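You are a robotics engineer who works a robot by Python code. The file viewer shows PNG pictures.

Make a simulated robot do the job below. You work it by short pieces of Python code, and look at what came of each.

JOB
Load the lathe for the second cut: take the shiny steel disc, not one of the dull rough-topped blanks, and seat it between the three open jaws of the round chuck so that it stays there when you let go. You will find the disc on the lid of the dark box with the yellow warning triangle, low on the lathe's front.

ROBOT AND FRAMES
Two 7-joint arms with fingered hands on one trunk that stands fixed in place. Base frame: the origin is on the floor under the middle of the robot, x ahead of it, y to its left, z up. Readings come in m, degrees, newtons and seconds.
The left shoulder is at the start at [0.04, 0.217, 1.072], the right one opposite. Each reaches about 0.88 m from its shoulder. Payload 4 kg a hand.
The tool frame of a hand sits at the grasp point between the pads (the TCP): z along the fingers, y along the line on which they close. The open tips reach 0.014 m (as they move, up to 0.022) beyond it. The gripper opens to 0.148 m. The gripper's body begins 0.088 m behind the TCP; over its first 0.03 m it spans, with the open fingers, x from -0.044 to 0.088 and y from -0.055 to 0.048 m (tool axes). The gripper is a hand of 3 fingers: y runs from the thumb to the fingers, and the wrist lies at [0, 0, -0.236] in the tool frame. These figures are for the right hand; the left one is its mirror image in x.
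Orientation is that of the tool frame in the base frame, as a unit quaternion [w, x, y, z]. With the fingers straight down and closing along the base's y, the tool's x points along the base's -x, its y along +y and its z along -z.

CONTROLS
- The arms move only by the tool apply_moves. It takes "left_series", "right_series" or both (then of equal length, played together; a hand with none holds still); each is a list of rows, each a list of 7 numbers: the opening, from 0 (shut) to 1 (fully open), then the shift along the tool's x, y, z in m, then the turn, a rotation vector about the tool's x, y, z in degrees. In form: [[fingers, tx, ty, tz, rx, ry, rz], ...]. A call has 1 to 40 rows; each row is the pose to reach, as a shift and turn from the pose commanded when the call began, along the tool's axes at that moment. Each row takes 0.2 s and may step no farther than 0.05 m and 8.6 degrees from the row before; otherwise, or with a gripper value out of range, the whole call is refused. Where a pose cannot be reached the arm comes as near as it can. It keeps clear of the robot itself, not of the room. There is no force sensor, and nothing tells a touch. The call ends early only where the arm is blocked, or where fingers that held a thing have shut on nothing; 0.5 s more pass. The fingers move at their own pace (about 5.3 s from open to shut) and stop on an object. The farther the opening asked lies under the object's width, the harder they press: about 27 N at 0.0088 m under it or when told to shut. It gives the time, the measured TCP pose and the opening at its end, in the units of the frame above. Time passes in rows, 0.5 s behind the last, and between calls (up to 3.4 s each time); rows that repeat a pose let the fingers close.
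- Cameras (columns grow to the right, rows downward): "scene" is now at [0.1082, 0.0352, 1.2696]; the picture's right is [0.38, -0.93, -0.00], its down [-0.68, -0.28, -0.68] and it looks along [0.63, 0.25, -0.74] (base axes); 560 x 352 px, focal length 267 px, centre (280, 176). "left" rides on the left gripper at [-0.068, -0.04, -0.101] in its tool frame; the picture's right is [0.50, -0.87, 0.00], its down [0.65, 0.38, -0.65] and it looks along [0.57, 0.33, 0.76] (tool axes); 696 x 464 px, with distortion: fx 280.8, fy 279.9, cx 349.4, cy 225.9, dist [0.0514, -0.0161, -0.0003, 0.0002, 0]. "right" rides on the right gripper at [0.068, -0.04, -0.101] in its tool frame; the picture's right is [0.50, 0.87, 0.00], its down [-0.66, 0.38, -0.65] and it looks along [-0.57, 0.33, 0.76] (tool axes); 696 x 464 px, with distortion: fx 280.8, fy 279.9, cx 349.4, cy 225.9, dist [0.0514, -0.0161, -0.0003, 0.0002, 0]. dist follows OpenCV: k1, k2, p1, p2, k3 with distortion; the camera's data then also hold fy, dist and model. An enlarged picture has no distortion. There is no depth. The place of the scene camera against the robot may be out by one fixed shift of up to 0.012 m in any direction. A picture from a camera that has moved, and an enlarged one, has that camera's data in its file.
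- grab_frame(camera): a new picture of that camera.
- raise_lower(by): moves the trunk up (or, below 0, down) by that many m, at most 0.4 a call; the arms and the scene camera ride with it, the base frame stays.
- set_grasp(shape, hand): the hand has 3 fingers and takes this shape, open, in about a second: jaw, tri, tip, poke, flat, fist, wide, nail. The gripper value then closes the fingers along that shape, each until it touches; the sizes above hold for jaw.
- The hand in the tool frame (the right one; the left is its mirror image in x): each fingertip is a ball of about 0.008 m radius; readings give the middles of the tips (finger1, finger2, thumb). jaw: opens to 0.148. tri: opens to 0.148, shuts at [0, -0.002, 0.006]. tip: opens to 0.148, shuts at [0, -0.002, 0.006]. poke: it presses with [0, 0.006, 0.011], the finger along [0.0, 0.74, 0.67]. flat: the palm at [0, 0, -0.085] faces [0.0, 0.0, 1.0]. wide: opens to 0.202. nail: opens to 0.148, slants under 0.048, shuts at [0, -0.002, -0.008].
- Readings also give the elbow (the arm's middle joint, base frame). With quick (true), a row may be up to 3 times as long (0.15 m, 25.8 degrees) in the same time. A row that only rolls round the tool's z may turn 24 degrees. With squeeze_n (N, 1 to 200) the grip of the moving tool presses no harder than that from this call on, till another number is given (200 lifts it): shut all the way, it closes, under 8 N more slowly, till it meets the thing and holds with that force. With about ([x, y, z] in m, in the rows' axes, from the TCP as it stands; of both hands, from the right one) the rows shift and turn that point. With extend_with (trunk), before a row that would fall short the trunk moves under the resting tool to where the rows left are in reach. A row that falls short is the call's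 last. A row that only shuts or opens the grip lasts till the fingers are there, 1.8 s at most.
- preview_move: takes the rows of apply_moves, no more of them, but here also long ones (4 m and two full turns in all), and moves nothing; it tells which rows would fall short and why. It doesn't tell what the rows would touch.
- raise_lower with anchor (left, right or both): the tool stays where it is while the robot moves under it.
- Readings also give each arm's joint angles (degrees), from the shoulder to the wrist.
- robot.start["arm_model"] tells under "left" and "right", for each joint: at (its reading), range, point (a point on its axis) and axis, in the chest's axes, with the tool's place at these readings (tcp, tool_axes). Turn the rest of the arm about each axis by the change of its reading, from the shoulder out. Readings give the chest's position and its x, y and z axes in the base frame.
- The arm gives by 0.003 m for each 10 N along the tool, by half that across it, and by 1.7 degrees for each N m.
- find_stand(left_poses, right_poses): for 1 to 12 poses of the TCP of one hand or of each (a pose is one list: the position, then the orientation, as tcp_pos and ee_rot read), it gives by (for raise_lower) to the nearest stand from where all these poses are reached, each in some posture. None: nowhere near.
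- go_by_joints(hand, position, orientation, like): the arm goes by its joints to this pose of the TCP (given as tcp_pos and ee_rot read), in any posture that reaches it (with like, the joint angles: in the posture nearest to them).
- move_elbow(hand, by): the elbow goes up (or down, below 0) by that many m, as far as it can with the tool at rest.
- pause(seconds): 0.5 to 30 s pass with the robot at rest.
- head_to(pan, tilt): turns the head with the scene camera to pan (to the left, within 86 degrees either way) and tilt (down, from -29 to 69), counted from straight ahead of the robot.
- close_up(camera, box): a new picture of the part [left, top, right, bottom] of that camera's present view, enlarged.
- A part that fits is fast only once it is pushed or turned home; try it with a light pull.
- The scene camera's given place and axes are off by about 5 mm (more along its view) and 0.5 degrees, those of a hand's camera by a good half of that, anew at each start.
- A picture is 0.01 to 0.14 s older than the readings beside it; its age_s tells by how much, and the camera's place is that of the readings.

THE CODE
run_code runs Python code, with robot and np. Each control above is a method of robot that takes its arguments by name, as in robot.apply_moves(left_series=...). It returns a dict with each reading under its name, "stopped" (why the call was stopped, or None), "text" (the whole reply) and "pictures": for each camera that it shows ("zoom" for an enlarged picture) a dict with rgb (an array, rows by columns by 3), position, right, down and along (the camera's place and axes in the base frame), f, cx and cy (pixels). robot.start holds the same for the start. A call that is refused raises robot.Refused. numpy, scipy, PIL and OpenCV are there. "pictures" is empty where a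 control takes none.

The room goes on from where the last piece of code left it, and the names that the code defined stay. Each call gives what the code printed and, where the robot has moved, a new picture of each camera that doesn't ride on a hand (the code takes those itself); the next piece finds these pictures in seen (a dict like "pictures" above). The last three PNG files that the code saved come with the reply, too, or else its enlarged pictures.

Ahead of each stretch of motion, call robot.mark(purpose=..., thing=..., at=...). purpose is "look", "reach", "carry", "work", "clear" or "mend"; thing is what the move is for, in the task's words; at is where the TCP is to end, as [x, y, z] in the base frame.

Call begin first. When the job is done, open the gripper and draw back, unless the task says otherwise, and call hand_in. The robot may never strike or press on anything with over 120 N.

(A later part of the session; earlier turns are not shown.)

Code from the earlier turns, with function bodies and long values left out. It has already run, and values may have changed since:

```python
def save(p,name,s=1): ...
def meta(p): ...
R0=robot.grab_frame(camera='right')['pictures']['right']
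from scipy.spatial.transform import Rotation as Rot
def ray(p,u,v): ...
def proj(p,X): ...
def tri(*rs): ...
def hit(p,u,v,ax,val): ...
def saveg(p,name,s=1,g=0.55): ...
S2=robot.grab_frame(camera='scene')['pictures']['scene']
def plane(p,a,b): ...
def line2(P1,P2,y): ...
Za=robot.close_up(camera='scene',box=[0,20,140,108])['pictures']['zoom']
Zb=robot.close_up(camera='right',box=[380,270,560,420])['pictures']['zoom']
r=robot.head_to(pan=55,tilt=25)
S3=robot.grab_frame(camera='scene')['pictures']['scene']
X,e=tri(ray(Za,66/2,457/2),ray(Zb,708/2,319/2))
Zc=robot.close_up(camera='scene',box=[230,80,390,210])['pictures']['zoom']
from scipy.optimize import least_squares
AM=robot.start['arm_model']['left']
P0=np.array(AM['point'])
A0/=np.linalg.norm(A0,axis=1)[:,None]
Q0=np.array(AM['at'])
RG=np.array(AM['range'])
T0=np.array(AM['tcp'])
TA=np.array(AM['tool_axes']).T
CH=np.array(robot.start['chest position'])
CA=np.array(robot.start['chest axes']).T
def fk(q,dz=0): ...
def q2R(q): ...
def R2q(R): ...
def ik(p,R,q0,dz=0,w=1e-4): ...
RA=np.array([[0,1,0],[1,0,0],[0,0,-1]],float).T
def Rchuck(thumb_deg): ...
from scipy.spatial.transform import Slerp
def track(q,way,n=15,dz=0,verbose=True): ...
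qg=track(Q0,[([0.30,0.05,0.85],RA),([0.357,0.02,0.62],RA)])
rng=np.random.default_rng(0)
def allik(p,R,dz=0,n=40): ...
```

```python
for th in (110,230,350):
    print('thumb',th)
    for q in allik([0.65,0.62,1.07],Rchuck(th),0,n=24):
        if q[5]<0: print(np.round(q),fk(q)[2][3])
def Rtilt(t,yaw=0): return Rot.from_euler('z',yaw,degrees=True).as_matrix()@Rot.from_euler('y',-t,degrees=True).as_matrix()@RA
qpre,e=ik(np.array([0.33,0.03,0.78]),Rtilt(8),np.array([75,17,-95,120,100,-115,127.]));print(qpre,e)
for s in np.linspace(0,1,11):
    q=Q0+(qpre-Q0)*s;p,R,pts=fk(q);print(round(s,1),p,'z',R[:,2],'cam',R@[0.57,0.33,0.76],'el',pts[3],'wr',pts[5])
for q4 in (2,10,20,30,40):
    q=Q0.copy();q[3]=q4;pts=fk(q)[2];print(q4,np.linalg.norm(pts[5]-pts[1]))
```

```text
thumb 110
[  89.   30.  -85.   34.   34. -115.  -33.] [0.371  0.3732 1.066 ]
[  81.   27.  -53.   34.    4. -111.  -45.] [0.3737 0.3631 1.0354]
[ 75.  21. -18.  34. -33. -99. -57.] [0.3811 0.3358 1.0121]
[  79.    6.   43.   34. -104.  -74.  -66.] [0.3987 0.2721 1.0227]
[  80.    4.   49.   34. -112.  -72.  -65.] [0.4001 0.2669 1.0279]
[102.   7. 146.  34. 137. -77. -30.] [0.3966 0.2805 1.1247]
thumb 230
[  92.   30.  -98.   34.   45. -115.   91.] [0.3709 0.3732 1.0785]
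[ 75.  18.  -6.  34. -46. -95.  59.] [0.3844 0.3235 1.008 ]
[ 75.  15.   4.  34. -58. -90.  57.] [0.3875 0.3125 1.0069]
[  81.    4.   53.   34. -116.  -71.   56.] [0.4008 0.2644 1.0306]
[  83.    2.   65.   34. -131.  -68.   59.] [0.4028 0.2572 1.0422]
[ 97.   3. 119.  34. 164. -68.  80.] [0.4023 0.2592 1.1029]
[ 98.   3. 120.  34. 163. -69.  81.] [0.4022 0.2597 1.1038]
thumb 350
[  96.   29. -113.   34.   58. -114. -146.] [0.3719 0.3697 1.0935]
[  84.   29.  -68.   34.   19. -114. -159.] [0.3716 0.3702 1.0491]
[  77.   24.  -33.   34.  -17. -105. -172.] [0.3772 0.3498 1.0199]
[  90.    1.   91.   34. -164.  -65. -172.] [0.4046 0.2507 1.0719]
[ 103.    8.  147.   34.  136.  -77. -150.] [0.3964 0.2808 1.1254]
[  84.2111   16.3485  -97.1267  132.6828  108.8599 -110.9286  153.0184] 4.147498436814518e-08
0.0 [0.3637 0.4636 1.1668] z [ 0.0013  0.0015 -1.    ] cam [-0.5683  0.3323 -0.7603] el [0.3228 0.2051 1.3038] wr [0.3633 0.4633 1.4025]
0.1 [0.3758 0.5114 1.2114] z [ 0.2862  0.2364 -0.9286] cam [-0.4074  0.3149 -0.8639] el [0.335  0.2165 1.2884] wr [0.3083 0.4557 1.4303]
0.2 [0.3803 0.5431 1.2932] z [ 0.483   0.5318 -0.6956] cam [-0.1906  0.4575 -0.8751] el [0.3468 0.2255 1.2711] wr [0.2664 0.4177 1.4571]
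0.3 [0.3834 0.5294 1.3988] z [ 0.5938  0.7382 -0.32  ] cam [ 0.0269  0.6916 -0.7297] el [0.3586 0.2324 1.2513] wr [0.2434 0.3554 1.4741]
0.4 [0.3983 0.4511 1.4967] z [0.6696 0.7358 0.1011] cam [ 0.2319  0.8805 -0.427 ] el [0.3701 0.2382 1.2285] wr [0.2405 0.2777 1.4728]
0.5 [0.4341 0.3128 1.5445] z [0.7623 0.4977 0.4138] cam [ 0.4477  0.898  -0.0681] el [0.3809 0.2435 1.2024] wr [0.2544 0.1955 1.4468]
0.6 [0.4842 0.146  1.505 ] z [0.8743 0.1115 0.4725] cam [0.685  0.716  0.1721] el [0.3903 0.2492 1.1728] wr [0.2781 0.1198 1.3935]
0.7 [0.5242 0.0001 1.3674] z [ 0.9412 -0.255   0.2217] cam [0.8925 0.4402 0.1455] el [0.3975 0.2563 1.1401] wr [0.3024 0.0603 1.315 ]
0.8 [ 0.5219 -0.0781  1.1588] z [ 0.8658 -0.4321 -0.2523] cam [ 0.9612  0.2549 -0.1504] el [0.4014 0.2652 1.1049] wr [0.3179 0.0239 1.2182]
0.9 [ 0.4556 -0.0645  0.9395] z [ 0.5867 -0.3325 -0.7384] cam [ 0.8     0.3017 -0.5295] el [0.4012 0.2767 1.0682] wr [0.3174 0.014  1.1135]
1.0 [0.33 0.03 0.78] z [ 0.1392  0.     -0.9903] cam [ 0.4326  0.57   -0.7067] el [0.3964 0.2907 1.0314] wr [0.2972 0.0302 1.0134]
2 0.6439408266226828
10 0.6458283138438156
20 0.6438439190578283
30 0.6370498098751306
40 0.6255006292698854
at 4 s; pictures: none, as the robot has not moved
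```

```python
def rodr(a,t):
    K=np.array([[0,-a[2],a[1]],[a[2],0,-a[0]],[-a[1],a[0],0]])
    return np.eye(3)+np.sin(t)[:,None,None]*K+(1-np.cos(t))[:,None,None]*(K@K)
def fkN(Q,dz=0):
    N=len(Q);R=np.tile(np.eye(3),(N,1,1));t=np.zeros((N,3));pts=[]
    for i in range(7):
        pts.append(R@P0[i]+t)
        Ri=rodr(A0[i],np.radians(Q[:,i]-Q0[i]))
        t=t+np.einsum('nij,nj->ni',R,P0[i]-Ri@P0[i]);R=R@Ri
    c=CH+[0,0,dz]
    return (R@T0+t)@CA.T+c, CA@R@TA, np.stack(pts,1)@CA.T+c
def spheres(Q,dz=0):
    p,R,pts=fkN(Q,dz)
    S=[pts[:,2]*.5+pts[:,3]*.5,pts[:,3],pts[:,4],pts[:,4]*.5+pts[:,5]*.5,pts[:,5],p+R@[0,0,-0.12],p+R@[0,0,-0.02],p+R@[-0.07,-0.04,-0.105]]
    return np.stack(S,1),np.array([.055,.075,.05,.04,.07,.06,.07,.025])
def segd(X,a,b):
    a=np.array(a);b=np.array(b);t=np.clip((X-a)@(b-a)/((b-a)@(b-a)),0,1);return np.linalg.norm(X-a-t[...,None]*(b-a),axis=-1)
def boxd(X,lo,hi):
    d=np.maximum(np.array(lo)-X,X-np.array(hi));return np.linalg.norm(np.maximum(d,0),axis=-1)+np.minimum(d.max(-1),0)
def clear(Q,dz=0):
    X,r=spheres(Q,dz)
    return np.stack([segd(X,[.311,.03,1.32+dz],[.31,.03,1.55+dz])-.09,segd(X,[.02,0,1.2+dz],[.02,0,1.35+dz])-.13,segd(X,[0,0,.2],[0,0,1.05+dz])-.17,
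      boxd(X,[.40,-1,0],[.47,2,.76]),boxd(X,[.45,.6,.8],[2,2,1.4]),boxd(X,[-1,.65,0],[.45,2,2])],-1)-r[None,:,None]
def plan(qa,qb,N=21,marg=(.08,.08,.04,.03,.06,.06),init=None,wt=6):
    Qi=np.linspace(qa,qb,N) if init is None else init
    def f(x):
        Q=np.vstack([qa,x.reshape(-1,7),qb]);p,R,pts=fkN(Q)
        c=clear(Q[1:-1])
        return np.r_[np.radians(np.diff(Q,axis=0)).ravel(),2*np.radians(np.diff(Q,2,axis=0)).ravel(),wt*np.diff(p,axis=0).ravel(),1.0*np.diff(R,axis=0).ravel(),20*np.maximum(np.array(marg)-c,0).ravel()]
    lo=np.tile(RG[:,0]+10,N-2);hi=np.tile(RG[:,1]-10,N-2)
    s=least_squares(f,np.clip(Qi[1:-1].ravel(),lo+.1,hi-.1),bounds=(lo,hi),max_nfev=80,x_scale=30)
    return np.vstack([qa,s.x.reshape(-1,7),qb]),s.cost
def show(Q):
    p,R,pts=fkN(Q);c=clear(Q).min(1)
    for i in range(len(Q)): print(i,np.round(Q[i]),np.round(p[i],2),'z',np.round(R[i][:,2],2),'cam',np.round(R[i]@[0.57,0.33,0.76],2),'el',np.round(pts[i,3],2),np.round(c[i],2))
np.set_printoptions(linewidth=220)
qpre,e=ik(np.array([0.33,0.04,0.75]),Rtilt(10),np.array([65,17,-80,125,100,-130,140.]));print(qpre,e)
qm=np.array([55,15,0,100,10,-130,100.])
Qp,c=plan(Q0,qpre,init=np.vstack([np.linspace(Q0,qm,11),np.linspace(qm,qpre,11)[1:]]),wt=10);print(c);show(Qp)
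```

```text
[  69.9139   18.5623  -89.5591  133.724   108.7367 -128.6428  158.0966] 3.7224703418713643e-08
3.3690994605273286
0 [ 128.   -6.   79.   83.  -77. -136.   55.] [0.36 0.46 1.17] z [ 0.  0. -1.] cam [-0.57  0.33 -0.76] el [0.32 0.21 1.3 ] [0.01 0.1  0.12 0.36 0.09 0.12]
1 [ 114.   -3.   68.   85.  -59. -143.   55.] [0.38 0.49 1.11] z [-0.02  0.04 -1.  ] cam [-0.59  0.34 -0.74] el [0.37 0.23 1.23] [0.06 0.14 0.13 0.31 0.06 0.09]
2 [ 104.   -5.   59.   91.  -44. -148.   56.] [0.41 0.48 1.09] z [ 0.02  0.14 -0.99] cam [-0.55  0.44 -0.72] el [0.39 0.21 1.17] [0.08 0.15 0.13 0.28 0.06 0.1 ]
3 [  94.   -8.   51.   98.  -31. -151.   59.] [0.43 0.46 1.07] z [ 0.09  0.25 -0.96] cam [-0.49  0.54 -0.69] el [0.4  0.19 1.11] [0.11 0.15 0.12 0.25 0.07 0.12]
4 [  84.  -11.   43.  106.  -19. -153.   62.] [0.46 0.44 1.04] z [ 0.18  0.35 -0.92] cam [-0.4   0.64 -0.66] el [0.4  0.17 1.06] [0.15 0.16 0.1  0.22 0.09 0.14]
5 [  74.  -13.   36.  113.   -8. -154.   66.] [0.48 0.43 1.02] z [ 0.29  0.44 -0.85] cam [-0.3   0.73 -0.62] el [0.39 0.15 1.  ] [0.17 0.17 0.09 0.16 0.11 0.16]
6 [  64.  -13.   28.  119.    3. -154.   71.] [0.5  0.4  0.99] z [ 0.4   0.48 -0.78] cam [-0.18  0.81 -0.57] el [0.37 0.15 0.94] [0.15 0.18 0.08 0.11 0.14 0.19]
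7 [  55.  -12.   21.  124.   14. -154.   77.] [0.52 0.38 0.97] z [ 0.51  0.48 -0.71] cam [-0.05  0.86 -0.53] el [0.35 0.15 0.89] [0.15 0.19 0.07 0.06 0.16 0.22]
8 [  46.   -9.   14.  128.   26. -154.   84.] [0.53 0.35 0.95] z [ 0.62  0.45 -0.65] cam [ 0.09  0.88 -0.48] el [0.32 0.17 0.84] [0.15 0.21 0.06 0.04 0.19 0.24]
9 [  39.   -4.    7.  131.   38. -154.   92.] [0.54 0.33 0.93] z [ 0.7   0.38 -0.61] cam [ 0.23  0.87 -0.45] el [0.29 0.2  0.81] [0.17 0.22 0.06 0.04 0.21 0.27]
10 [  35.    3.    0.  133.   50. -154.  100.] [0.54 0.3  0.91] z [ 0.75  0.29 -0.59] cam [ 0.35  0.84 -0.43] el [0.27 0.24 0.79] [0.18 0.24 0.07 0.06 0.24 0.3 ]
11 [  33.   11.   -7.  134.   62. -153.  108.] [0.54 0.27 0.9 ] z [ 0.78  0.18 -0.61] cam [ 0.46  0.78 -0.43] el [0.26 0.28 0.78] [0.18 0.23 0.09 0.07 0.27 0.3 ]
12 [  33.   18.  -14.  134.   74. -152.  116.] [0.53 0.23 0.88] z [ 0.76  0.07 -0.65] cam [ 0.54  0.71 -0.46] el [0.26 0.32 0.79] [0.19 0.23 0.11 0.07 0.26 0.25]
13 [  36.   25.  -22.  134.   85. -150.  123.] [0.52 0.2  0.87] z [ 0.7  -0.03 -0.71] cam [ 0.59  0.63 -0.52] el [0.26 0.36 0.82] [0.18 0.23 0.13 0.06 0.23 0.22]
14 [  42.   30.  -30.  134.   94. -147.  130.] [0.5  0.18 0.86] z [ 0.62 -0.11 -0.78] cam [ 0.6   0.56 -0.58] el [0.27 0.38 0.85] [0.17 0.22 0.15 0.05 0.2  0.19]
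15 [  48.   32.  -39.  134.  103. -144.  136.] [0.48 0.15 0.85] z [ 0.52 -0.17 -0.84] cam [ 0.58  0.51 -0.65] el [0.29 0.4  0.88] [0.16 0.21 0.16 0.04 0.18 0.18]
16 [  55.   33.  -48.  134.  110. -140.  141.] [0.45 0.12 0.85] z [ 0.41 -0.19 -0.89] cam [ 0.54  0.47 -0.71] el [0.31 0.4  0.91] [0.14 0.2  0.15 0.03 0.17 0.18]
17 [  62.   31.  -58.  134.  116. -137.  145.] [0.42 0.09 0.84] z [ 0.3  -0.19 -0.94] cam [ 0.49  0.46 -0.75] el [0.33 0.38 0.93] [0.12 0.18 0.13 0.03 0.17 0.19]
18 [  68.   28.  -67.  134.  118. -133.  150.] [0.39 0.07 0.83] z [ 0.22 -0.16 -0.96] cam [ 0.45  0.47 -0.77] el [0.36 0.36 0.96] [0.11 0.16 0.11 0.02 0.18 0.21]
19 [  71.   23.  -77.  134.  117. -130.  154.] [0.35 0.04 0.8 ] z [ 0.16 -0.1  -0.98] cam [ 0.43  0.51 -0.75] el [0.37 0.33 0.96] [0.13 0.15 0.08 0.01 0.21 0.24]
20 [  70.   19.  -90.  134.  109. -129.  158.] [0.33 0.04 0.75] z [ 0.17  0.   -0.98] cam [ 0.46  0.57 -0.69] el [0.37 0.3  0.95] [0.18 0.15 0.05 0.   0.23 0.27]
at 4 s; pictures: none, as the robot has not moved
```

```python
st=r
CP=np.array(st['left_tcp_pos']);CR=q2R(st['left_ee_rot'])
def rows_from(poses,p0=None,R0_=None):
    p0=CP if p0 is None else p0;R0_=CR if R0_ is None else R0_
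    return [[float(g)]+(R0_.T@(np.array(p)-p0)).tolist()+np.degrees(Rot.from_matrix(R0_.T@R).as_rotvec()).tolist() for g,p,R in poses]
p,R,_=fkN(Qp)
rr=robot.preview_move(left_series=rows_from([(1,p[i],R[i]) for i in range(1,21)]));print(rr)
rr=robot.preview_move(left_series=rows_from([(1,p[i],R[i]) for i in range(1,9)]));print(rr)
rr=robot.preview_move(left_series=rows_from([(1,p[i],R[i]) for i in [20]]));print(rr)
```

```text
{'stopped': None, 'text': "left hand would fall short: row 7, 12 (row 7: the arm would meet the robot's body; short by 0.024 m and 6.0 degrees; another posture of the arm reaches the last pose; with extend_with the robot looks for a place from which the rows are in reach)\nleft fingertips at the last pose, as now bent (base frame): [[0.369, -0.033, 0.754], [0.37, 0.109, 0.754], [0.248, 0.038, 0.732]]", 'left hand would fall short': "row 7, 12 (row 7: the arm would meet the robot's body; short by 0.024 m and 6.0 degrees; another posture of the arm reaches the last pose; with extend_with the robot looks for a place from which the rows are in reach)", 'left fingertips at the last pose, as now bent (base frame)': [[0.369, -0.033, 0.754], [0.37, 0.109, 0.754], [0.248, 0.038, 0.732]], 'pictures': {}}
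{'stopped': None, 'text': "left hand would fall short: row 7 (row 7: the arm would meet the robot's body; short by 0.024 m and 6.0 degrees; another posture of the arm reaches the last pose; with extend_with the robot looks for a place from which the rows are in reach)\nleft fingertips at the last pose, as now bent (base frame): [[0.591, 0.346, 1.003], [0.482, 0.42, 0.95], [0.515, 0.294, 0.895]]", 'left hand would fall short': "row 7 (row 7: the arm would meet the robot's body; short by 0.024 m and 6.0 degrees; another posture of the arm reaches the last pose; with extend_with the robot looks for a place from which the rows are in reach)", 'left fingertips at the last pose, as now bent (base frame)': [[0.591, 0.346, 1.003], [0.482, 0.42, 0.95], [0.515, 0.294, 0.895]], 'pictures': {}}
{'stopped': None, 'text': "left hand would fall short: row 1 (row 1: the arm would meet the robot's body; short by 0.361 m and 55.0 degrees; another posture of the arm reaches the last pose; with extend_with the robot looks for a place from which the rows are in reach)\nleft fingertips at the last pose, as now bent (base frame): [[0.369, -0.033, 0.754], [0.37, 0.109, 0.754], [0.248, 0.038, 0.732]]", 'left hand would fall short': "row 1 (row 1: the arm would meet the robot's body; short by 0.361 m and 55.0 degrees; another posture of the arm reaches the last pose; with extend_with the robot looks for a place from which the rows are in reach)", 'left fingertips at the last pose, as now bent (base frame)': [[0.369, -0.033, 0.754], [0.37, 0.109, 0.754], [0.248, 0.038, 0.732]], 'pictures': {}}
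at 4 s; pictures: scene
```

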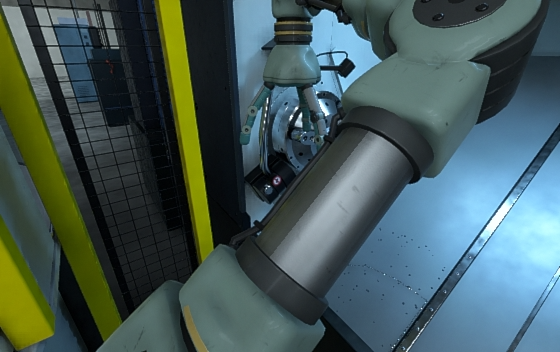

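```python
L0=robot.grab_frame(camera='left')['pictures']['left']
CAMp=CR.T@(np.array(L0['position'])-CP);CAMR=CR.T@np.array([L0['right'],L0['down'],L0['along']]).T
print(CAMp,CAMR)
def vcam(p,R):
    M=R@CAMR;d={k:L0[k] for k in('f','fy','cx','cy','dist')};d.update(position=p+R@CAMp,right=M[:,0],down=M[:,1],along=M[:,2]);return d
CK=np.array([0.65,0.62,1.07])
ppre=np.array([0.325,0.04,0.80]);Rpre=Rtilt(5)
def pathv(x,n=11): return np.vstack([np.linspace(Q0,x[:7],n),np.linspace(x[:7],x[7:],n)[1:]])
def f(x):
    Q=pathv(x);p,R,pts=fkN(Q);c=clear(Q[2:])
    uv=proj(vcam(p[10],R[10]),CK)[0]
    return np.r_[np.radians(np.diff(Q,axis=0)).ravel(),10*np.diff(p,axis=0).ravel(),np.diff(R,axis=0).ravel(),20*np.maximum(np.array((.07,.08,.07,.04,.06,.06))-c,0).ravel(),
      100*(p[-1]-ppre),20*(R[-1]-Rpre).ravel(),(uv-[350,150])/[150,200]]
best=[]
for qm in ([55,15,0,100,10,-130,100.],[39,-4,7,131,38,-154,92.],[45,25,-20,110,60,-130,100.]):
    lo=np.tile(RG[:,0]+8,2);hi=np.tile(RG[:,1]-6,2)
    s=least_squares(f,np.clip(np.r_[qm,qpre],lo+.1,hi-.1),bounds=(lo,hi),x_scale=30);best.append((s.cost,s.x));print(s.cost,np.round(s.x))
xb=min(best,key=lambda b:b[0])[1];show(pathv(xb));print(proj(vcam(*fk(xb[:7])[:2]),CK))
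```

```text
[-0.0698 -0.0395 -0.1016] [[ 0.5023  0.6542  0.5654]
 [-0.8647  0.3812  0.327 ]
 [-0.0016 -0.6531  0.7572]]
4.658115802329625 [  40.    2.  -22.  138.   16. -156.   85.   69.   17.  -76.  133.  131. -143.  166.]
4.658115796923227 [  40.    2.  -22.  138.   16. -156.   85.   69.   17.  -76.  133.  131. -143.  166.]
4.658115799466297 [  40.    2.  -22.  138.   16. -156.   85.   69.   17.  -76.  133.  131. -143.  166.]
0 [ 128.   -6.   79.   83.  -77. -136.   55.] [0.36 0.46 1.17] z [ 0.  0. -1.] cam [-0.57  0.33 -0.76] el [0.32 0.21 1.3 ] [0.01 0.1  0.12 0.36 0.09 0.12]
1 [ 120.   -6.   69.   88.  -67. -138.   58.] [0.36 0.48 1.14] z [ 0.02  0.07 -1.  ] cam [-0.6   0.28 -0.75] el [0.35 0.21 1.26] [0.03 0.12 0.13 0.34 0.08 0.1 ]
2 [ 111.   -5.   59.   94.  -58. -140.   61.] [0.36 0.49 1.13] z [ 0.03  0.18 -0.98] cam [-0.62  0.29 -0.74] el [0.38 0.21 1.22] [0.05 0.14 0.13 0.32 0.07 0.09]
3 [ 102.   -4.   49.   99.  -49. -142.   64.] [0.36 0.5  1.13] z [ 0.05  0.33 -0.94] cam [-0.62  0.34 -0.72] el [0.39 0.21 1.17] [0.09 0.15 0.13 0.32 0.07 0.08]
4 [  93.   -3.   39.  105.  -40. -144.   67.] [0.37 0.51 1.13] z [ 0.07  0.49 -0.87] cam [-0.6   0.45 -0.67] el [0.4  0.22 1.12] [0.13 0.16 0.13 0.28 0.06 0.08]
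5 [  84.   -2.   28.  110.  -30. -146.   70.] [0.39 0.5  1.13] z [ 0.1   0.65 -0.76] cam [-0.58  0.58 -0.59] el [0.41 0.22 1.06] [0.16 0.18 0.13 0.23 0.06 0.09]
6 [  76.   -1.   18.  116.  -21. -148.   73.] [0.41 0.48 1.13] z [ 0.17  0.77 -0.62] cam [-0.51  0.73 -0.46] el [0.4  0.22 1.01] [0.12 0.19 0.12 0.17 0.07 0.11]
7 [  67.   -1.    8.  121.  -12. -150.   76.] [0.44 0.45 1.12] z [ 0.27  0.84 -0.47] cam [-0.41  0.86 -0.31] el [0.39 0.22 0.96] [0.09 0.2  0.12 0.12 0.1  0.14]
8 [  58.    0.   -2.  127.   -2. -152.   79.] [0.47 0.41 1.1 ] z [ 0.42  0.84 -0.35] cam [-0.24  0.96 -0.16] el [0.37 0.22 0.9 ] [0.07 0.21 0.11 0.07 0.14 0.19]
9 [  49.    1.  -12.  132.    7. -154.   82.] [0.49 0.35 1.06] z [ 0.58  0.76 -0.28] cam [-0.02  1.01 -0.02] el [0.34 0.22 0.86] [0.08 0.18 0.09 0.04 0.2  0.25]
10 [  40.    2.  -22.  138.   16. -156.   85.] [0.5  0.28 1.01] z [ 0.74  0.62 -0.27] cam [0.23 0.98 0.07] el [0.3  0.22 0.81] [0.11 0.16 0.07 0.04 0.26 0.31]
11 [  43.    4.  -28.  138.   28. -155.   93.] [0.53 0.22 1.02] z [ 0.87  0.43 -0.24] cam [0.44 0.9  0.05] el [0.31 0.23 0.82] [0.09 0.15 0.08 0.04 0.32 0.35]
12 [  46.    5.  -33.  137.   39. -153.  101.] [0.54 0.16 1.03] z [ 0.94  0.23 -0.24] cam [0.62 0.79 0.02] el [0.32 0.23 0.84] [0.09 0.14 0.09 0.04 0.31 0.34]
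13 [  49.    7.  -38.  137.   51. -152.  109.] [0.54 0.1  1.02] z [ 0.96  0.04 -0.29] cam [ 0.76  0.66 -0.03] el [0.33 0.24 0.85] [0.08 0.13 0.09 0.04 0.3  0.33]
14 [  52.    8.  -44.  136.   62. -151.  118.] [0.53 0.05 1.  ] z [ 0.92 -0.13 -0.37] cam [ 0.85  0.52 -0.11] el [0.34 0.25 0.86] [0.08 0.12 0.08 0.04 0.29 0.33]
15 [  55.   10.  -49.  136.   74. -149.  126.] [0.51 0.01 0.96] z [ 0.84 -0.25 -0.48] cam [ 0.89  0.41 -0.23] el [0.35 0.26 0.88] [0.08 0.12 0.08 0.05 0.28 0.32]
16 [  58.   11.  -54.  135.   85. -148.  134.] [ 0.48 -0.02  0.93] z [ 0.73 -0.31 -0.61] cam [ 0.88  0.33 -0.36] el [0.36 0.26 0.89] [0.09 0.12 0.07 0.06 0.27 0.31]
17 [  61.   13.  -60.  135.   97. -147.  142.] [ 0.44 -0.02  0.89] z [ 0.59 -0.31 -0.75] cam [ 0.81  0.31 -0.5 ] el [0.36 0.27 0.91] [0.1  0.12 0.07 0.07 0.26 0.3 ]
18 [  63.   14.  -65.  134.  108. -145.  150.] [ 0.41 -0.02  0.85] z [ 0.43 -0.25 -0.87] cam [ 0.71  0.34 -0.63] el [0.37 0.28 0.92] [0.1  0.12 0.07 0.04 0.25 0.29]
19 [  66.   16.  -71.  134.  120. -144.  158.] [0.37 0.01 0.82] z [ 0.26 -0.15 -0.95] cam [ 0.56  0.44 -0.71] el [0.37 0.29 0.94] [0.11 0.13 0.07 0.02 0.24 0.29]
20 [  69.   17.  -76.  133.  131. -143.  166.] [0.33 0.04 0.8 ] z [ 0.09 -0.   -1.  ] cam [ 0.39  0.57 -0.73] el [0.38 0.3  0.95] [0.12 0.13 0.07 0.03 0.24 0.28]
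[[315.2512 199.6552]]
at 4 s; pictures: none, as the robot has not moved
```

```python
print('post1 foot',hit(L0,425/1.5,135/1.5,2,0), hit(R0,770/1.5,170/1.5,2,0))
def vert(p,a,b):
    n,c=plane(p,a,b);return n,c
def line2z(P1,P2,z): return np.linalg.solve(np.array([P1[0],P2[0],[0,0,1]]),[P1[1],P2[1],z])
print('post1',line2z(plane(L0,(420/1.5,150/1.5),(280/1.5,380/1.5)),plane(S3,(335/2,5/2),(410/2,500/2)),1.1))
print('post2',line2z(plane(L0,(488/1.5,230/1.5),(432/1.5,630/1.5)),plane(S3,(20/2,170/2),(220/2,660/2)),1.1))
print('post3',tri(ray(L0,635/1.5,428/1.5),ray(S3,70/2,685/2)))
Zh=robot.close_up(camera='scene',box=[200,0,400,150])['pictures']['zoom'];saveg(Zh,'zh.png',2,0.8)
```

```text
post1 foot [0.2756 0.8366 0.    ] [0.2697 0.9068 0.    ]
post1 [0.2847 0.8133 1.1   ]
post2 [-0.0304  0.8265  1.1   ]
post3 (array([-0.0798,  0.539 ,  0.8835]), [0.0006080351916056217, 0.0006080351916057568])
at 4 s; pictures: zh.png
```

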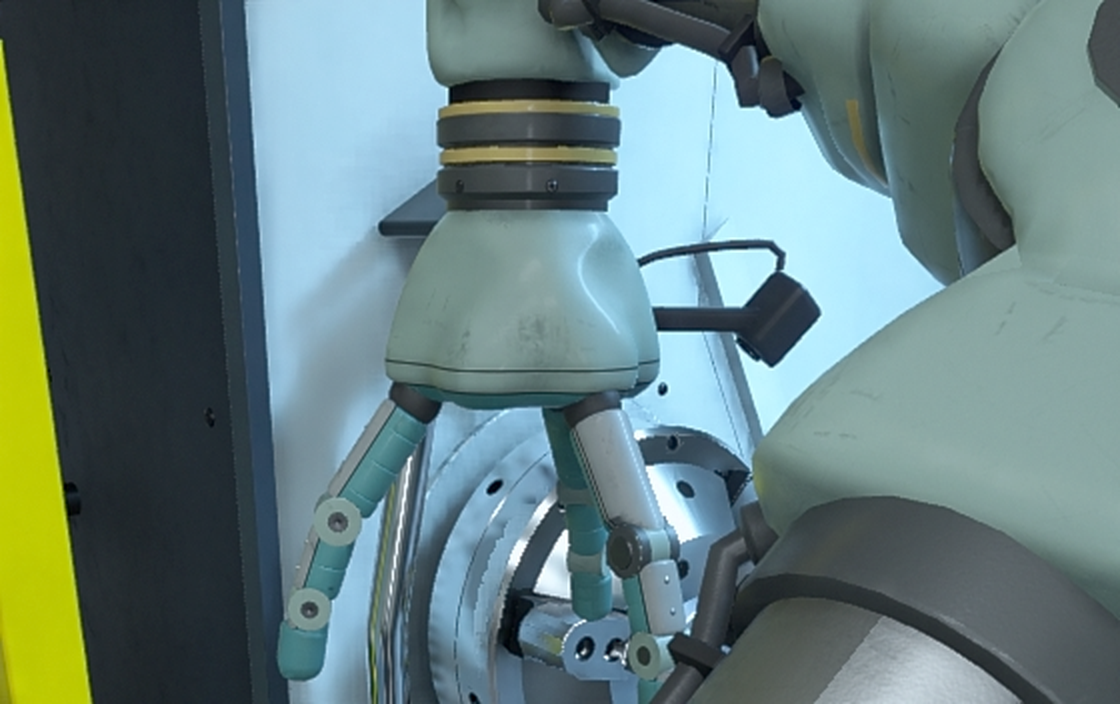

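```python
def upd(r):
    global CP,CR,CQ,st
    st=r;CP=np.array(r['left_tcp_pos']);CR=q2R(r['left_ee_rot']);CQ=np.array(r['left_joint angles'])
    print('stopped',r['stopped'],'t',r['clock'],'tcp',CP,'rot',r['left_ee_rot'],'open',r['left_opening'],'\nq',CQ,'elbow',r['left_elbow'],'chest',r['chest position'],'\ntips',r['left_fingertips'])
pv,Rv,_=fk(xb[:7])
robot.mark(purpose='reach',thing='shiny steel disc',at=[0.357,0.02,0.625])
r=robot.go_by_joints(hand='left',position=pv.tolist(),orientation=R2q(Rv),like=xb[:7].tolist());upd(r);print(r['text'][:300])
L1=robot.grab_frame(camera='left')['pictures']['left'];saveg(L1,'l1.png',1.5,0.8)
S4=robot.grab_frame(camera='scene')['pictures']['scene'];saveg(S4,'s4.png',2,0.8)
R1=robot.grab_frame(camera='right')['pictures']['right'];saveg(R1,'r1.png',1.5,0.8)
```

```text
stopped None t 13.3 tcp [0.4996 0.2785 1.0128] rot [0.279, 0.305, 0.737, 0.535] open 0.148 
q [ 127.    24.  -133.9  138.9  111.4 -145.4 -148.5] elbow [0.3276, 0.3438, 1.2599] chest [0.0036, 0.0009, 1.0703] 
tips [[-0.0709, 0.0417, 0.0061], [0.0704, 0.0408, 0.0061], [-0.0005, -0.082, 0.0064]]
clock: 13.3
left_tcp_pos: [0.4996, 0.2785, 1.0128]
left_ee_rot: [0.279, 0.305, 0.737, 0.535]
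left_opening: 0.148
left_shape: jaw
left_fingertips: [[-0.0709, 0.0417, 0.0061], [0.0704, 0.0408, 0.0061], [-0.0005, -0.082, 0.0064]]
left_joint angles: [127.0, 24.0, -133.9, 138.9, 111.4, -145.4, -148.5]
le
at 13 s; pictures: scene, l1.png, s4.png, r1.png
```

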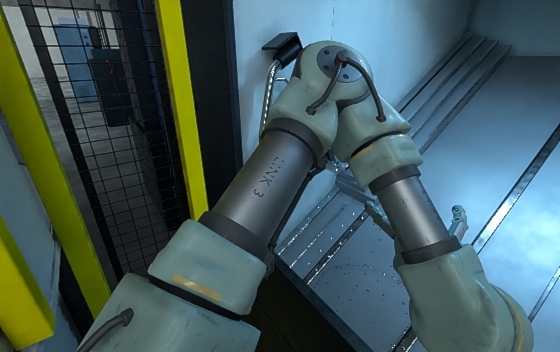

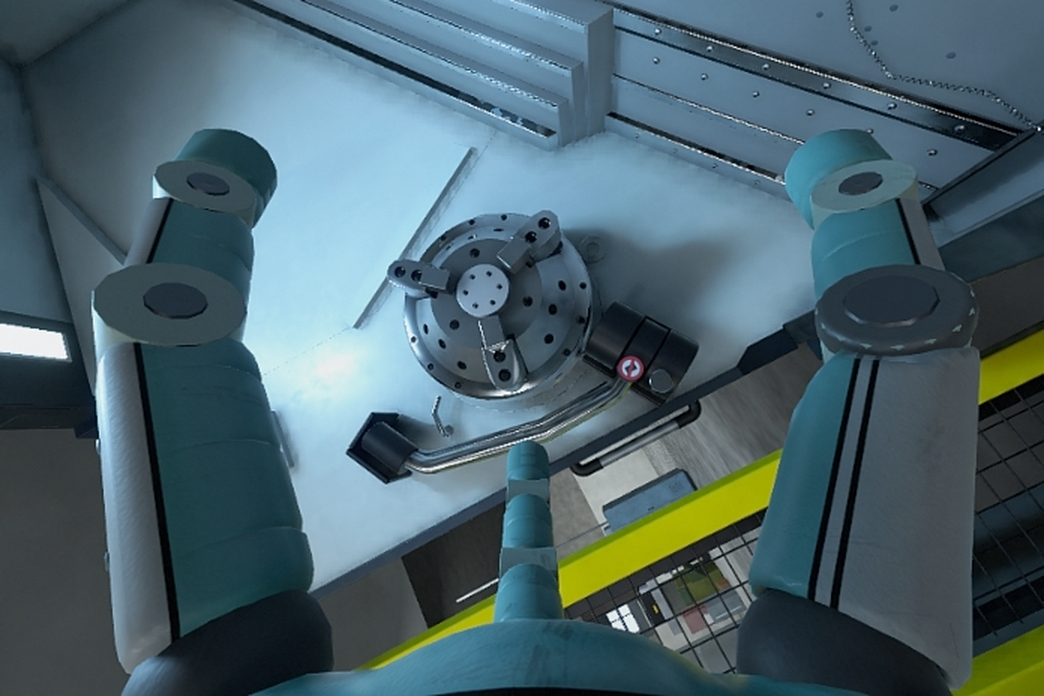

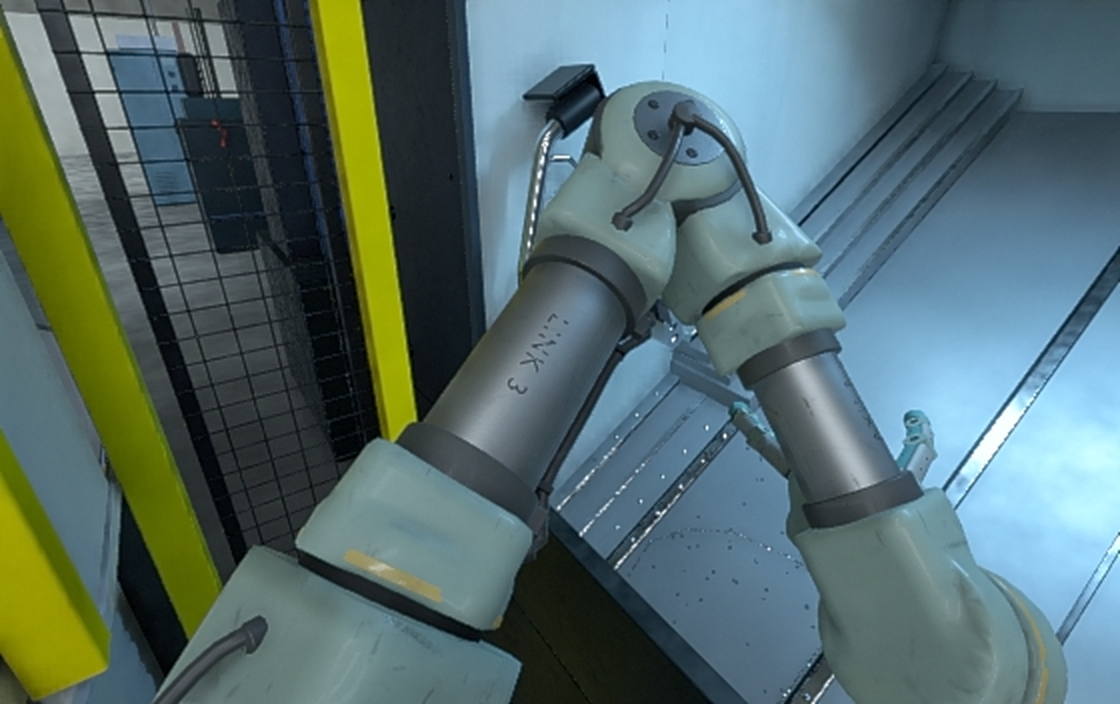

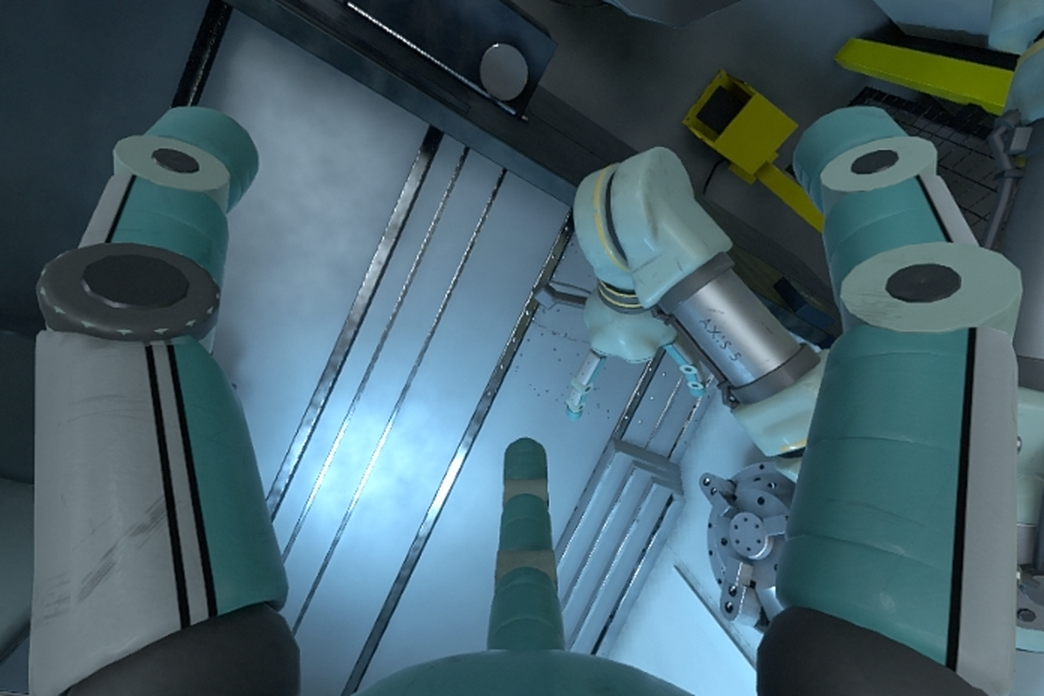

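```python
ZL1=robot.close_up(camera='left',box=[225,130,420,265])['pictures']['zoom'];saveg(ZL1,'zl1.png',2,0.7)
ZL2=robot.close_up(camera='left',box=[258,155,387,241])['pictures']['zoom'];saveg(ZL2,'zl2.png',2,0.7)
ZR1=robot.close_up(camera='right',box=[415,310,580,420])['pictures']['zoom'];saveg(ZR1,'zr1.png',2,0.8)
for z in (ZL1,ZL2,ZR1): print(meta(z),z['rgb'].shape)
```

```text
{'position': [0.4643, 0.156, 1.0086], 'right': [-0.4588, 0.1631, -0.8735], 'down': [-0.8567, 0.1799, 0.4835], 'along': [0.236, 0.9701, 0.0572], 'f': 958.2, 'cx': 438.2, 'cy': 326.0, 'age_s': 0.056} (460, 696, 3)
{'position': [0.4643, 0.156, 1.0086], 'right': [-0.4588, 0.1631, -0.8735], 'down': [-0.8567, 0.1799, 0.4835], 'along': [0.236, 0.9701, 0.0572], 'f': 1500.5, 'cx': 490.4, 'cy': 378.5, 'age_s': 0.056} (460, 696, 3)
{'position': [0.243, -0.0091, 1.3829], 'right': [-0.4995, 0.8663, 0.0003], 'down': [0.6582, 0.3794, 0.6502], 'along': [0.5632, 0.3251, -0.7597], 'f': 1189.3, 'cx': -262.6, 'cy': -347.6, 'age_s': 0.048} (460, 696, 3)
at 13 s; pictures: zl1.png, zl2.png, zr1.png
```

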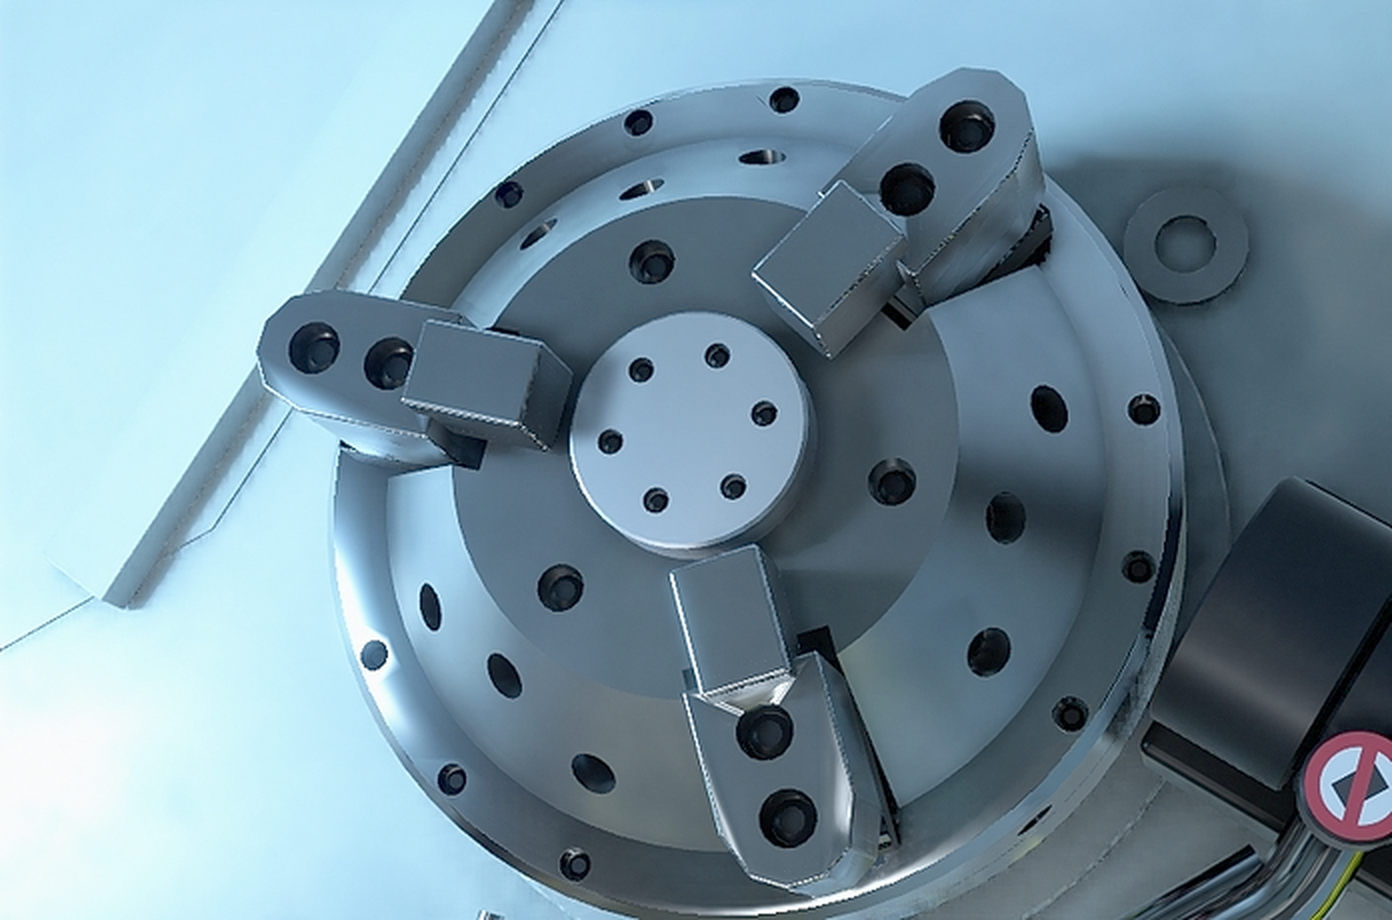

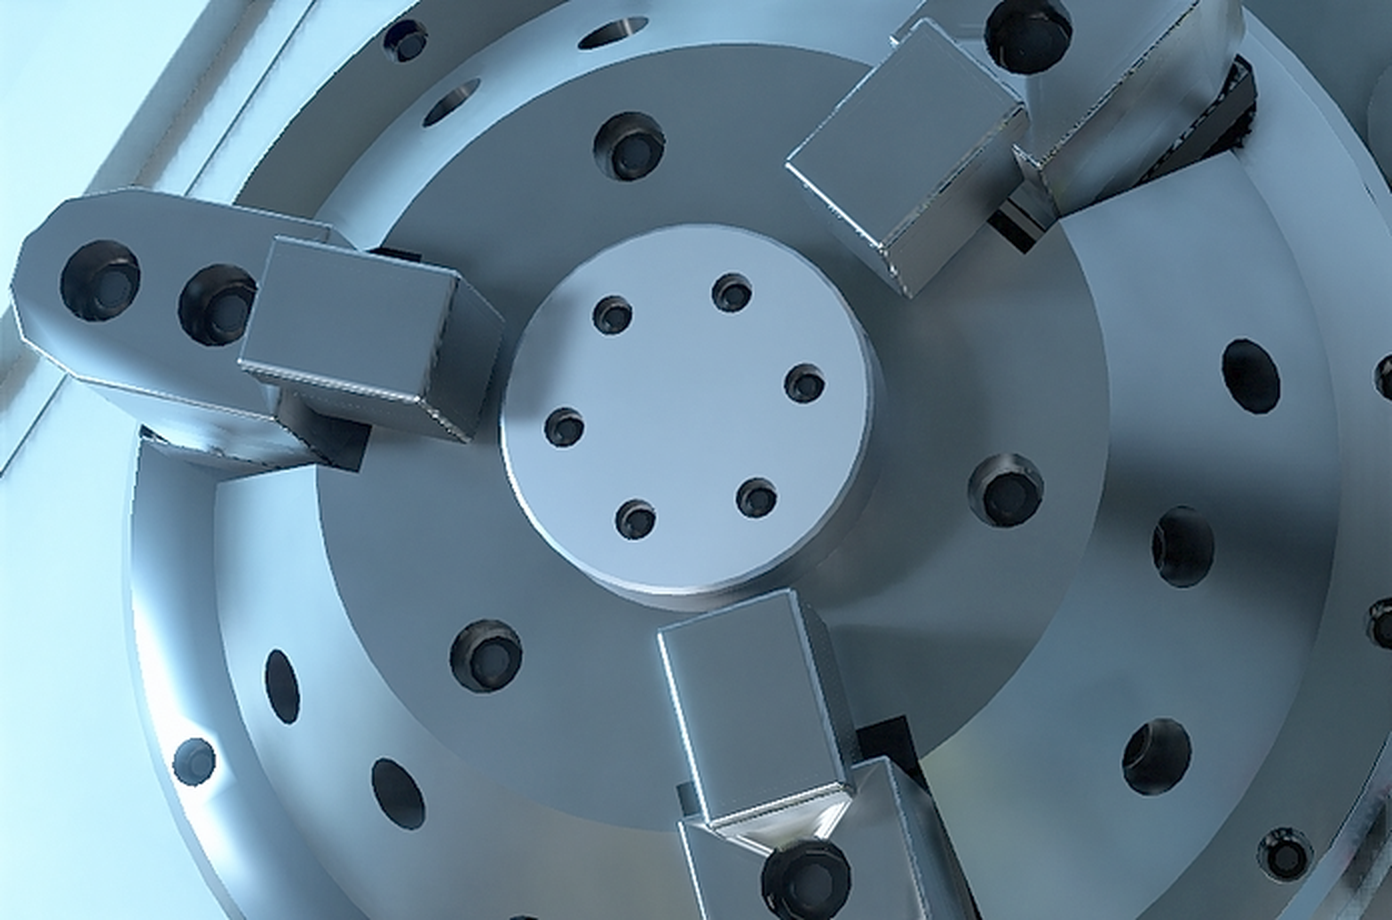

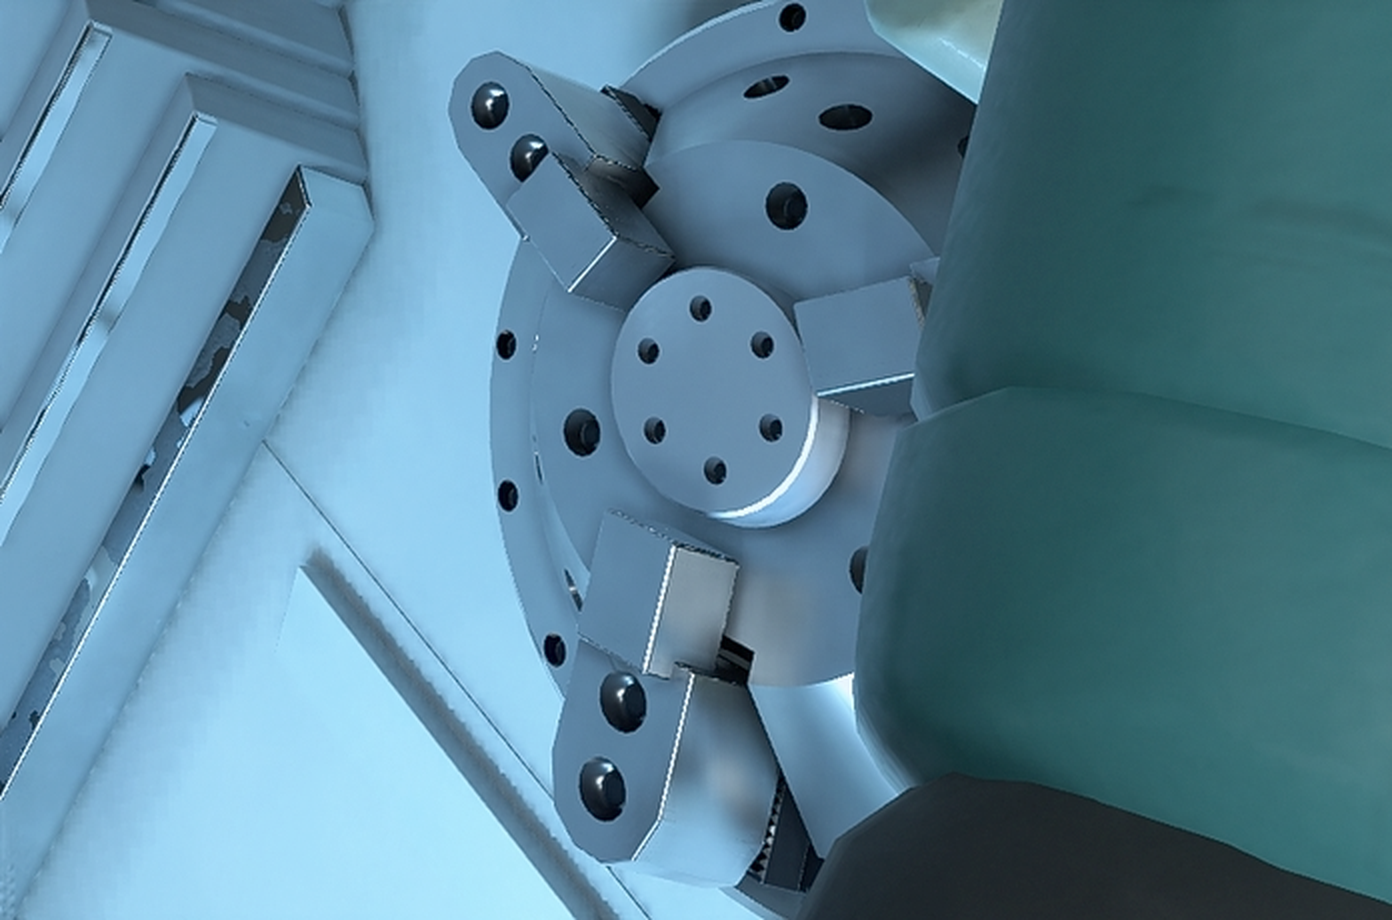

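```python
pairs={'h1':((731,292),(648,350)),'h2':((804,383),(700,308)),'h3':((756,498),(762,345)),'h4':((635,519),(771,427)),'h5':((564,427),(715,470)),'h6':((612,315),(654,430)),
'low_i1':((787,165),(570,291)),'low_i2':((888,250),(617,237)),'low_o1':((926,18),(507,207)),'low_o2':((1025,105),(556,153)),'low_b2':((909,297),(674,259)),
'up_i1':((457,271),(611,510)),'up_i2':((421,400),(676,545)),'up_o1':((275,237),(579,635)),'up_o2':((239,362),(646,672)),'up_b2':((467,442),(738,562)),
'near_i1':((659,630),(818,394)),'near_i2':((793,589),(795,304)),'near_o2':((848,783),(912,277)),
'f1':((629,146),(582,432)),'f2':((1005,490),(786,206)),'upbolt':((100,280),(602,789))}
F={}
for k,(a,b) in pairs.items():
    X,e=tri(ray(ZL2,a[0]/2,a[1]/2),ray(ZR1,b[0]/2,b[1]/2));F[k]=X;print(k,X,round(e[0],4))
C=np.mean([F[k] for k in F if '_i' in k],0);print('jaw centre',C,'boss',np.mean([F['h%d'%i] for i in range(1,7)],0))
for j in('low','up','near'):
    m=(F[j+'_i1']+F[j+'_i2'])/2-C;print(j,np.linalg.norm(m),np.degrees(np.arctan2(m[2],m[0])),np.linalg.norm(F[j+'_i1']-F[j+'_i2']))
Pt=np.array([F[k] for k in F if '_i' in k or '_o' in k]);print(np.linalg.svd(Pt-Pt.mean(0))[2][2])
print(fk(CQ)[0],CP)
```

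```text
h1 [0.6844 0.6595 1.0382] 0.0005
h2 [0.6625 0.6597 1.0344] 0.0004
h3 [0.6481 0.6599 1.0517] 0.0003
h4 [0.6557 0.6599 1.0727] 0.0004
h5 [0.6778 0.6597 1.0765] 0.0004
h6 [0.6922 0.6596 1.0594] 0.0003
low_i1 [0.6948 0.647  1.0181] 0.0005
low_i2 [0.6724 0.6483 1.01  ] 0.0001
low_o1 [0.7068 0.6479 0.9841] 0.0002
low_o2 [0.6832 0.649  0.9764] 0.0004
low_b2 [0.6725 0.673  1.0108] 0.0001
up_i1 [0.7088 0.6486 1.0792] 0.0009
up_i2 [0.6905 0.6474 1.0955] 0.0004
up_o1 [0.7326 0.6477 1.1061] 0.0005
up_o2 [0.7142 0.647  1.1219] 0.0005
up_b2 [0.6898 0.672  1.0956] 0.0005
near_i1 [0.6308 0.6475 1.0762] 0.0007
near_i2 [0.6257 0.6471 1.0523] 0.0003
near_o2 [0.591  0.6485 1.0595] 0.0004
f1 [0.7271 0.6744 1.0432] 0.0004
f2 [0.6314 0.6744 1.0123] 0.0003
upbolt [0.7475 0.6559 1.1409] 0.0003
jaw centre [0.6705 0.6476 1.0552] boss [0.6701 0.6597 1.0555]
low 0.043187760415670684 -72.367438699442 0.02385776435447155
up 0.04340534880810483 47.75179799321184 0.02453667266517285
near 0.04321979389913524 167.94082433635643 0.024387047098110258
[0.0007 1.     0.0063]
[0.4955 0.2783 1.0154] [0.4996 0.2785 1.0128]
at 13 s; pictures: none, as the robot has not moved
```

```python
def Rz(d): return Rot.from_euler('z',d,degrees=True).as_matrix()
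def Ry(d): return Rot.from_euler('y',d,degrees=True).as_matrix()
RB=Rz(-120)@RA
print('B: cam offset',RB@CAMp,'tips',[RB@np.array(t) for t in st['left_fingertips']])
def swing(Ra,Rb,extra=0):
    za,zb=Ra[:,2],Rb[:,2];ax=np.cross(za,zb);an=np.arctan2(np.linalg.norm(ax),za@zb);ax=ax/np.linalg.norm(ax)
    M=(Rot.from_rotvec(ax*an).as_matrix()@Ra).T@Rb;roll=np.degrees(np.arctan2(M[1,0],M[0,0]))+extra
    return (lambda s,t: Rot.from_rotvec(ax*an*s).as_matrix()@Ra@Rz(roll*t)),np.degrees(an),roll
def ss(s,a=0,b=1):
    s=np.clip((s-a)/(b-a),0,1);return s*s*(3-2*s)
def trap(s,k=0.15):
    v=1/(1-k)
    return v*s*s/(2*k) if s<k else (1-v*(1-s)**2/(2*k) if s>1-k else v*(s-k/2))
def sim(poses,q=None,every=3):
    q=CQ.copy() if q is None else q;Q=[]
    for g,p,R in poses:
        q,e=ik(np.array(p),R,q,w=3e-3);Q.append(q)
        if e>0.002: print('err',len(Q),round(e,4))
    Q=np.array(Q);show(Q[::-1][::every][::-1]);return Q
ppre=np.array([0.325,0.025,0.735]);Rpre=Ry(-4)@RB
fn,an,roll=swing(CR,Rpre);print(an,roll)
if roll>0: fn,an,roll=swing(CR,Rpre,-360)
w0=CP-0.236*CR[:,2];w1=ppre-0.236*Rpre[:,2]
N=32;poses=[]
for i in range(1,N+1):
    s=i/N;R=fn(ss(s,0,0.85),trap(s));w=w0+(w1-w0)*np.array([ss(s),ss(s,0,0.8),ss(s,0.35,1)])
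    poses.append((1-0.36*min(1,s*1.3),w+0.236*R[:,2],R))
Q=sim(poses)
print(robot.preview_move(left_series=rows_from(poses))['text'])
```

```text
B: cam offset [-0.0407  0.0691  0.1016] tips [array([-0.0823, -0.0007, -0.0061]), array([ 0.0406, -0.0705, -0.0061]), array([ 0.0406,  0.0713, -0.0064])]
71.16564417541716 163.13046749491724
0 [ 126.   24. -133.  138.  111. -144. -147.] [0.5  0.28 1.01] z [ 0.73  0.61 -0.29] cam [0.22 0.98 0.02] el [0.33 0.35 1.26] [0.1  0.15 0.11 0.18 0.21 0.23]
1 [ 125.   23. -131.  138.  110. -139. -135.] [0.49 0.26 0.99] z [ 0.71  0.59 -0.38] cam [ 0.14  0.97 -0.22] el [0.33 0.34 1.25] [0.1  0.15 0.11 0.17 0.21 0.23]
2 [ 122.   22. -127.  137.  110. -130. -118.] [0.48 0.24 0.96] z [ 0.67  0.54 -0.51] cam [ 0.04  0.85 -0.54] el [0.34 0.33 1.24] [0.1  0.14 0.1  0.14 0.21 0.24]
3 [ 119.   21. -123.  136.  110. -121. -100.] [0.46 0.2  0.92] z [ 0.59  0.47 -0.66] cam [-0.08  0.6  -0.81] el [0.35 0.32 1.23] [0.09 0.14 0.09 0.1  0.22 0.25]
4 [ 116.   19. -119.  135.  111. -111.  -82.] [0.43 0.16 0.88] z [ 0.48  0.37 -0.8 ] cam [-0.19  0.26 -0.95] el [0.37 0.31 1.21] [0.09 0.13 0.09 0.07 0.23 0.27]
5 [ 111.   16. -116.  133.  110. -102.  -63.] [0.4  0.11 0.84] z [ 0.35  0.25 -0.9 ] cam [-0.25 -0.09 -0.97] el [0.38 0.29 1.19] [0.1  0.13 0.08 0.03 0.24 0.28]
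6 [ 105.   14. -114.  131.  107.  -93.  -44.] [0.37 0.07 0.81] z [ 0.23  0.14 -0.96] cam [-0.22 -0.39 -0.9 ] el [0.39 0.28 1.15] [0.12 0.14 0.08 0.01 0.25 0.3 ]
7 [ 100.   13. -114.  130.  104.  -87.  -24.] [0.34 0.04 0.78] z [ 0.13  0.05 -0.99] cam [-0.1  -0.59 -0.81] el [0.4  0.27 1.12] [0.15 0.15 0.07 0.   0.26 0.31]
8 [  97.   12. -115.  129.  100.  -83.   -3.] [0.33 0.03 0.76] z [ 0.08  0.   -1.  ] cam [ 0.1  -0.65 -0.76] el [0.4  0.26 1.1 ] [0.17 0.16 0.07 0.01 0.26 0.31]
9 [  95.   11. -117.  128.   97.  -81.   16.] [0.33 0.03 0.74] z [ 0.07 -0.   -1.  ] cam [ 0.31 -0.61 -0.74] el [0.4  0.26 1.09] [0.17 0.17 0.07 0.01 0.27 0.31]
10 [  95.   11. -117.  128.   96.  -81.   23.] [0.33 0.03 0.74] z [ 0.07 -0.   -1.  ] cam [ 0.38 -0.57 -0.74] el [0.4  0.26 1.09] [0.17 0.17 0.07 0.01 0.27 0.31]
left hand would fall short: row 28 (row 28: joint 2, 5 at its end (1 is at the shoulder); short by 0.004 m and 235.0 degrees; another posture of the arm reaches the last pose; with extend_with the robot looks for a place from which the rows are in reach)
left fingertips at the last pose, as now bent (base frame): [[0.243, 0.027, 0.722], [0.366, -0.044, 0.73], [0.366, 0.098, 0.731]]
at 13 s; pictures: scene
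```

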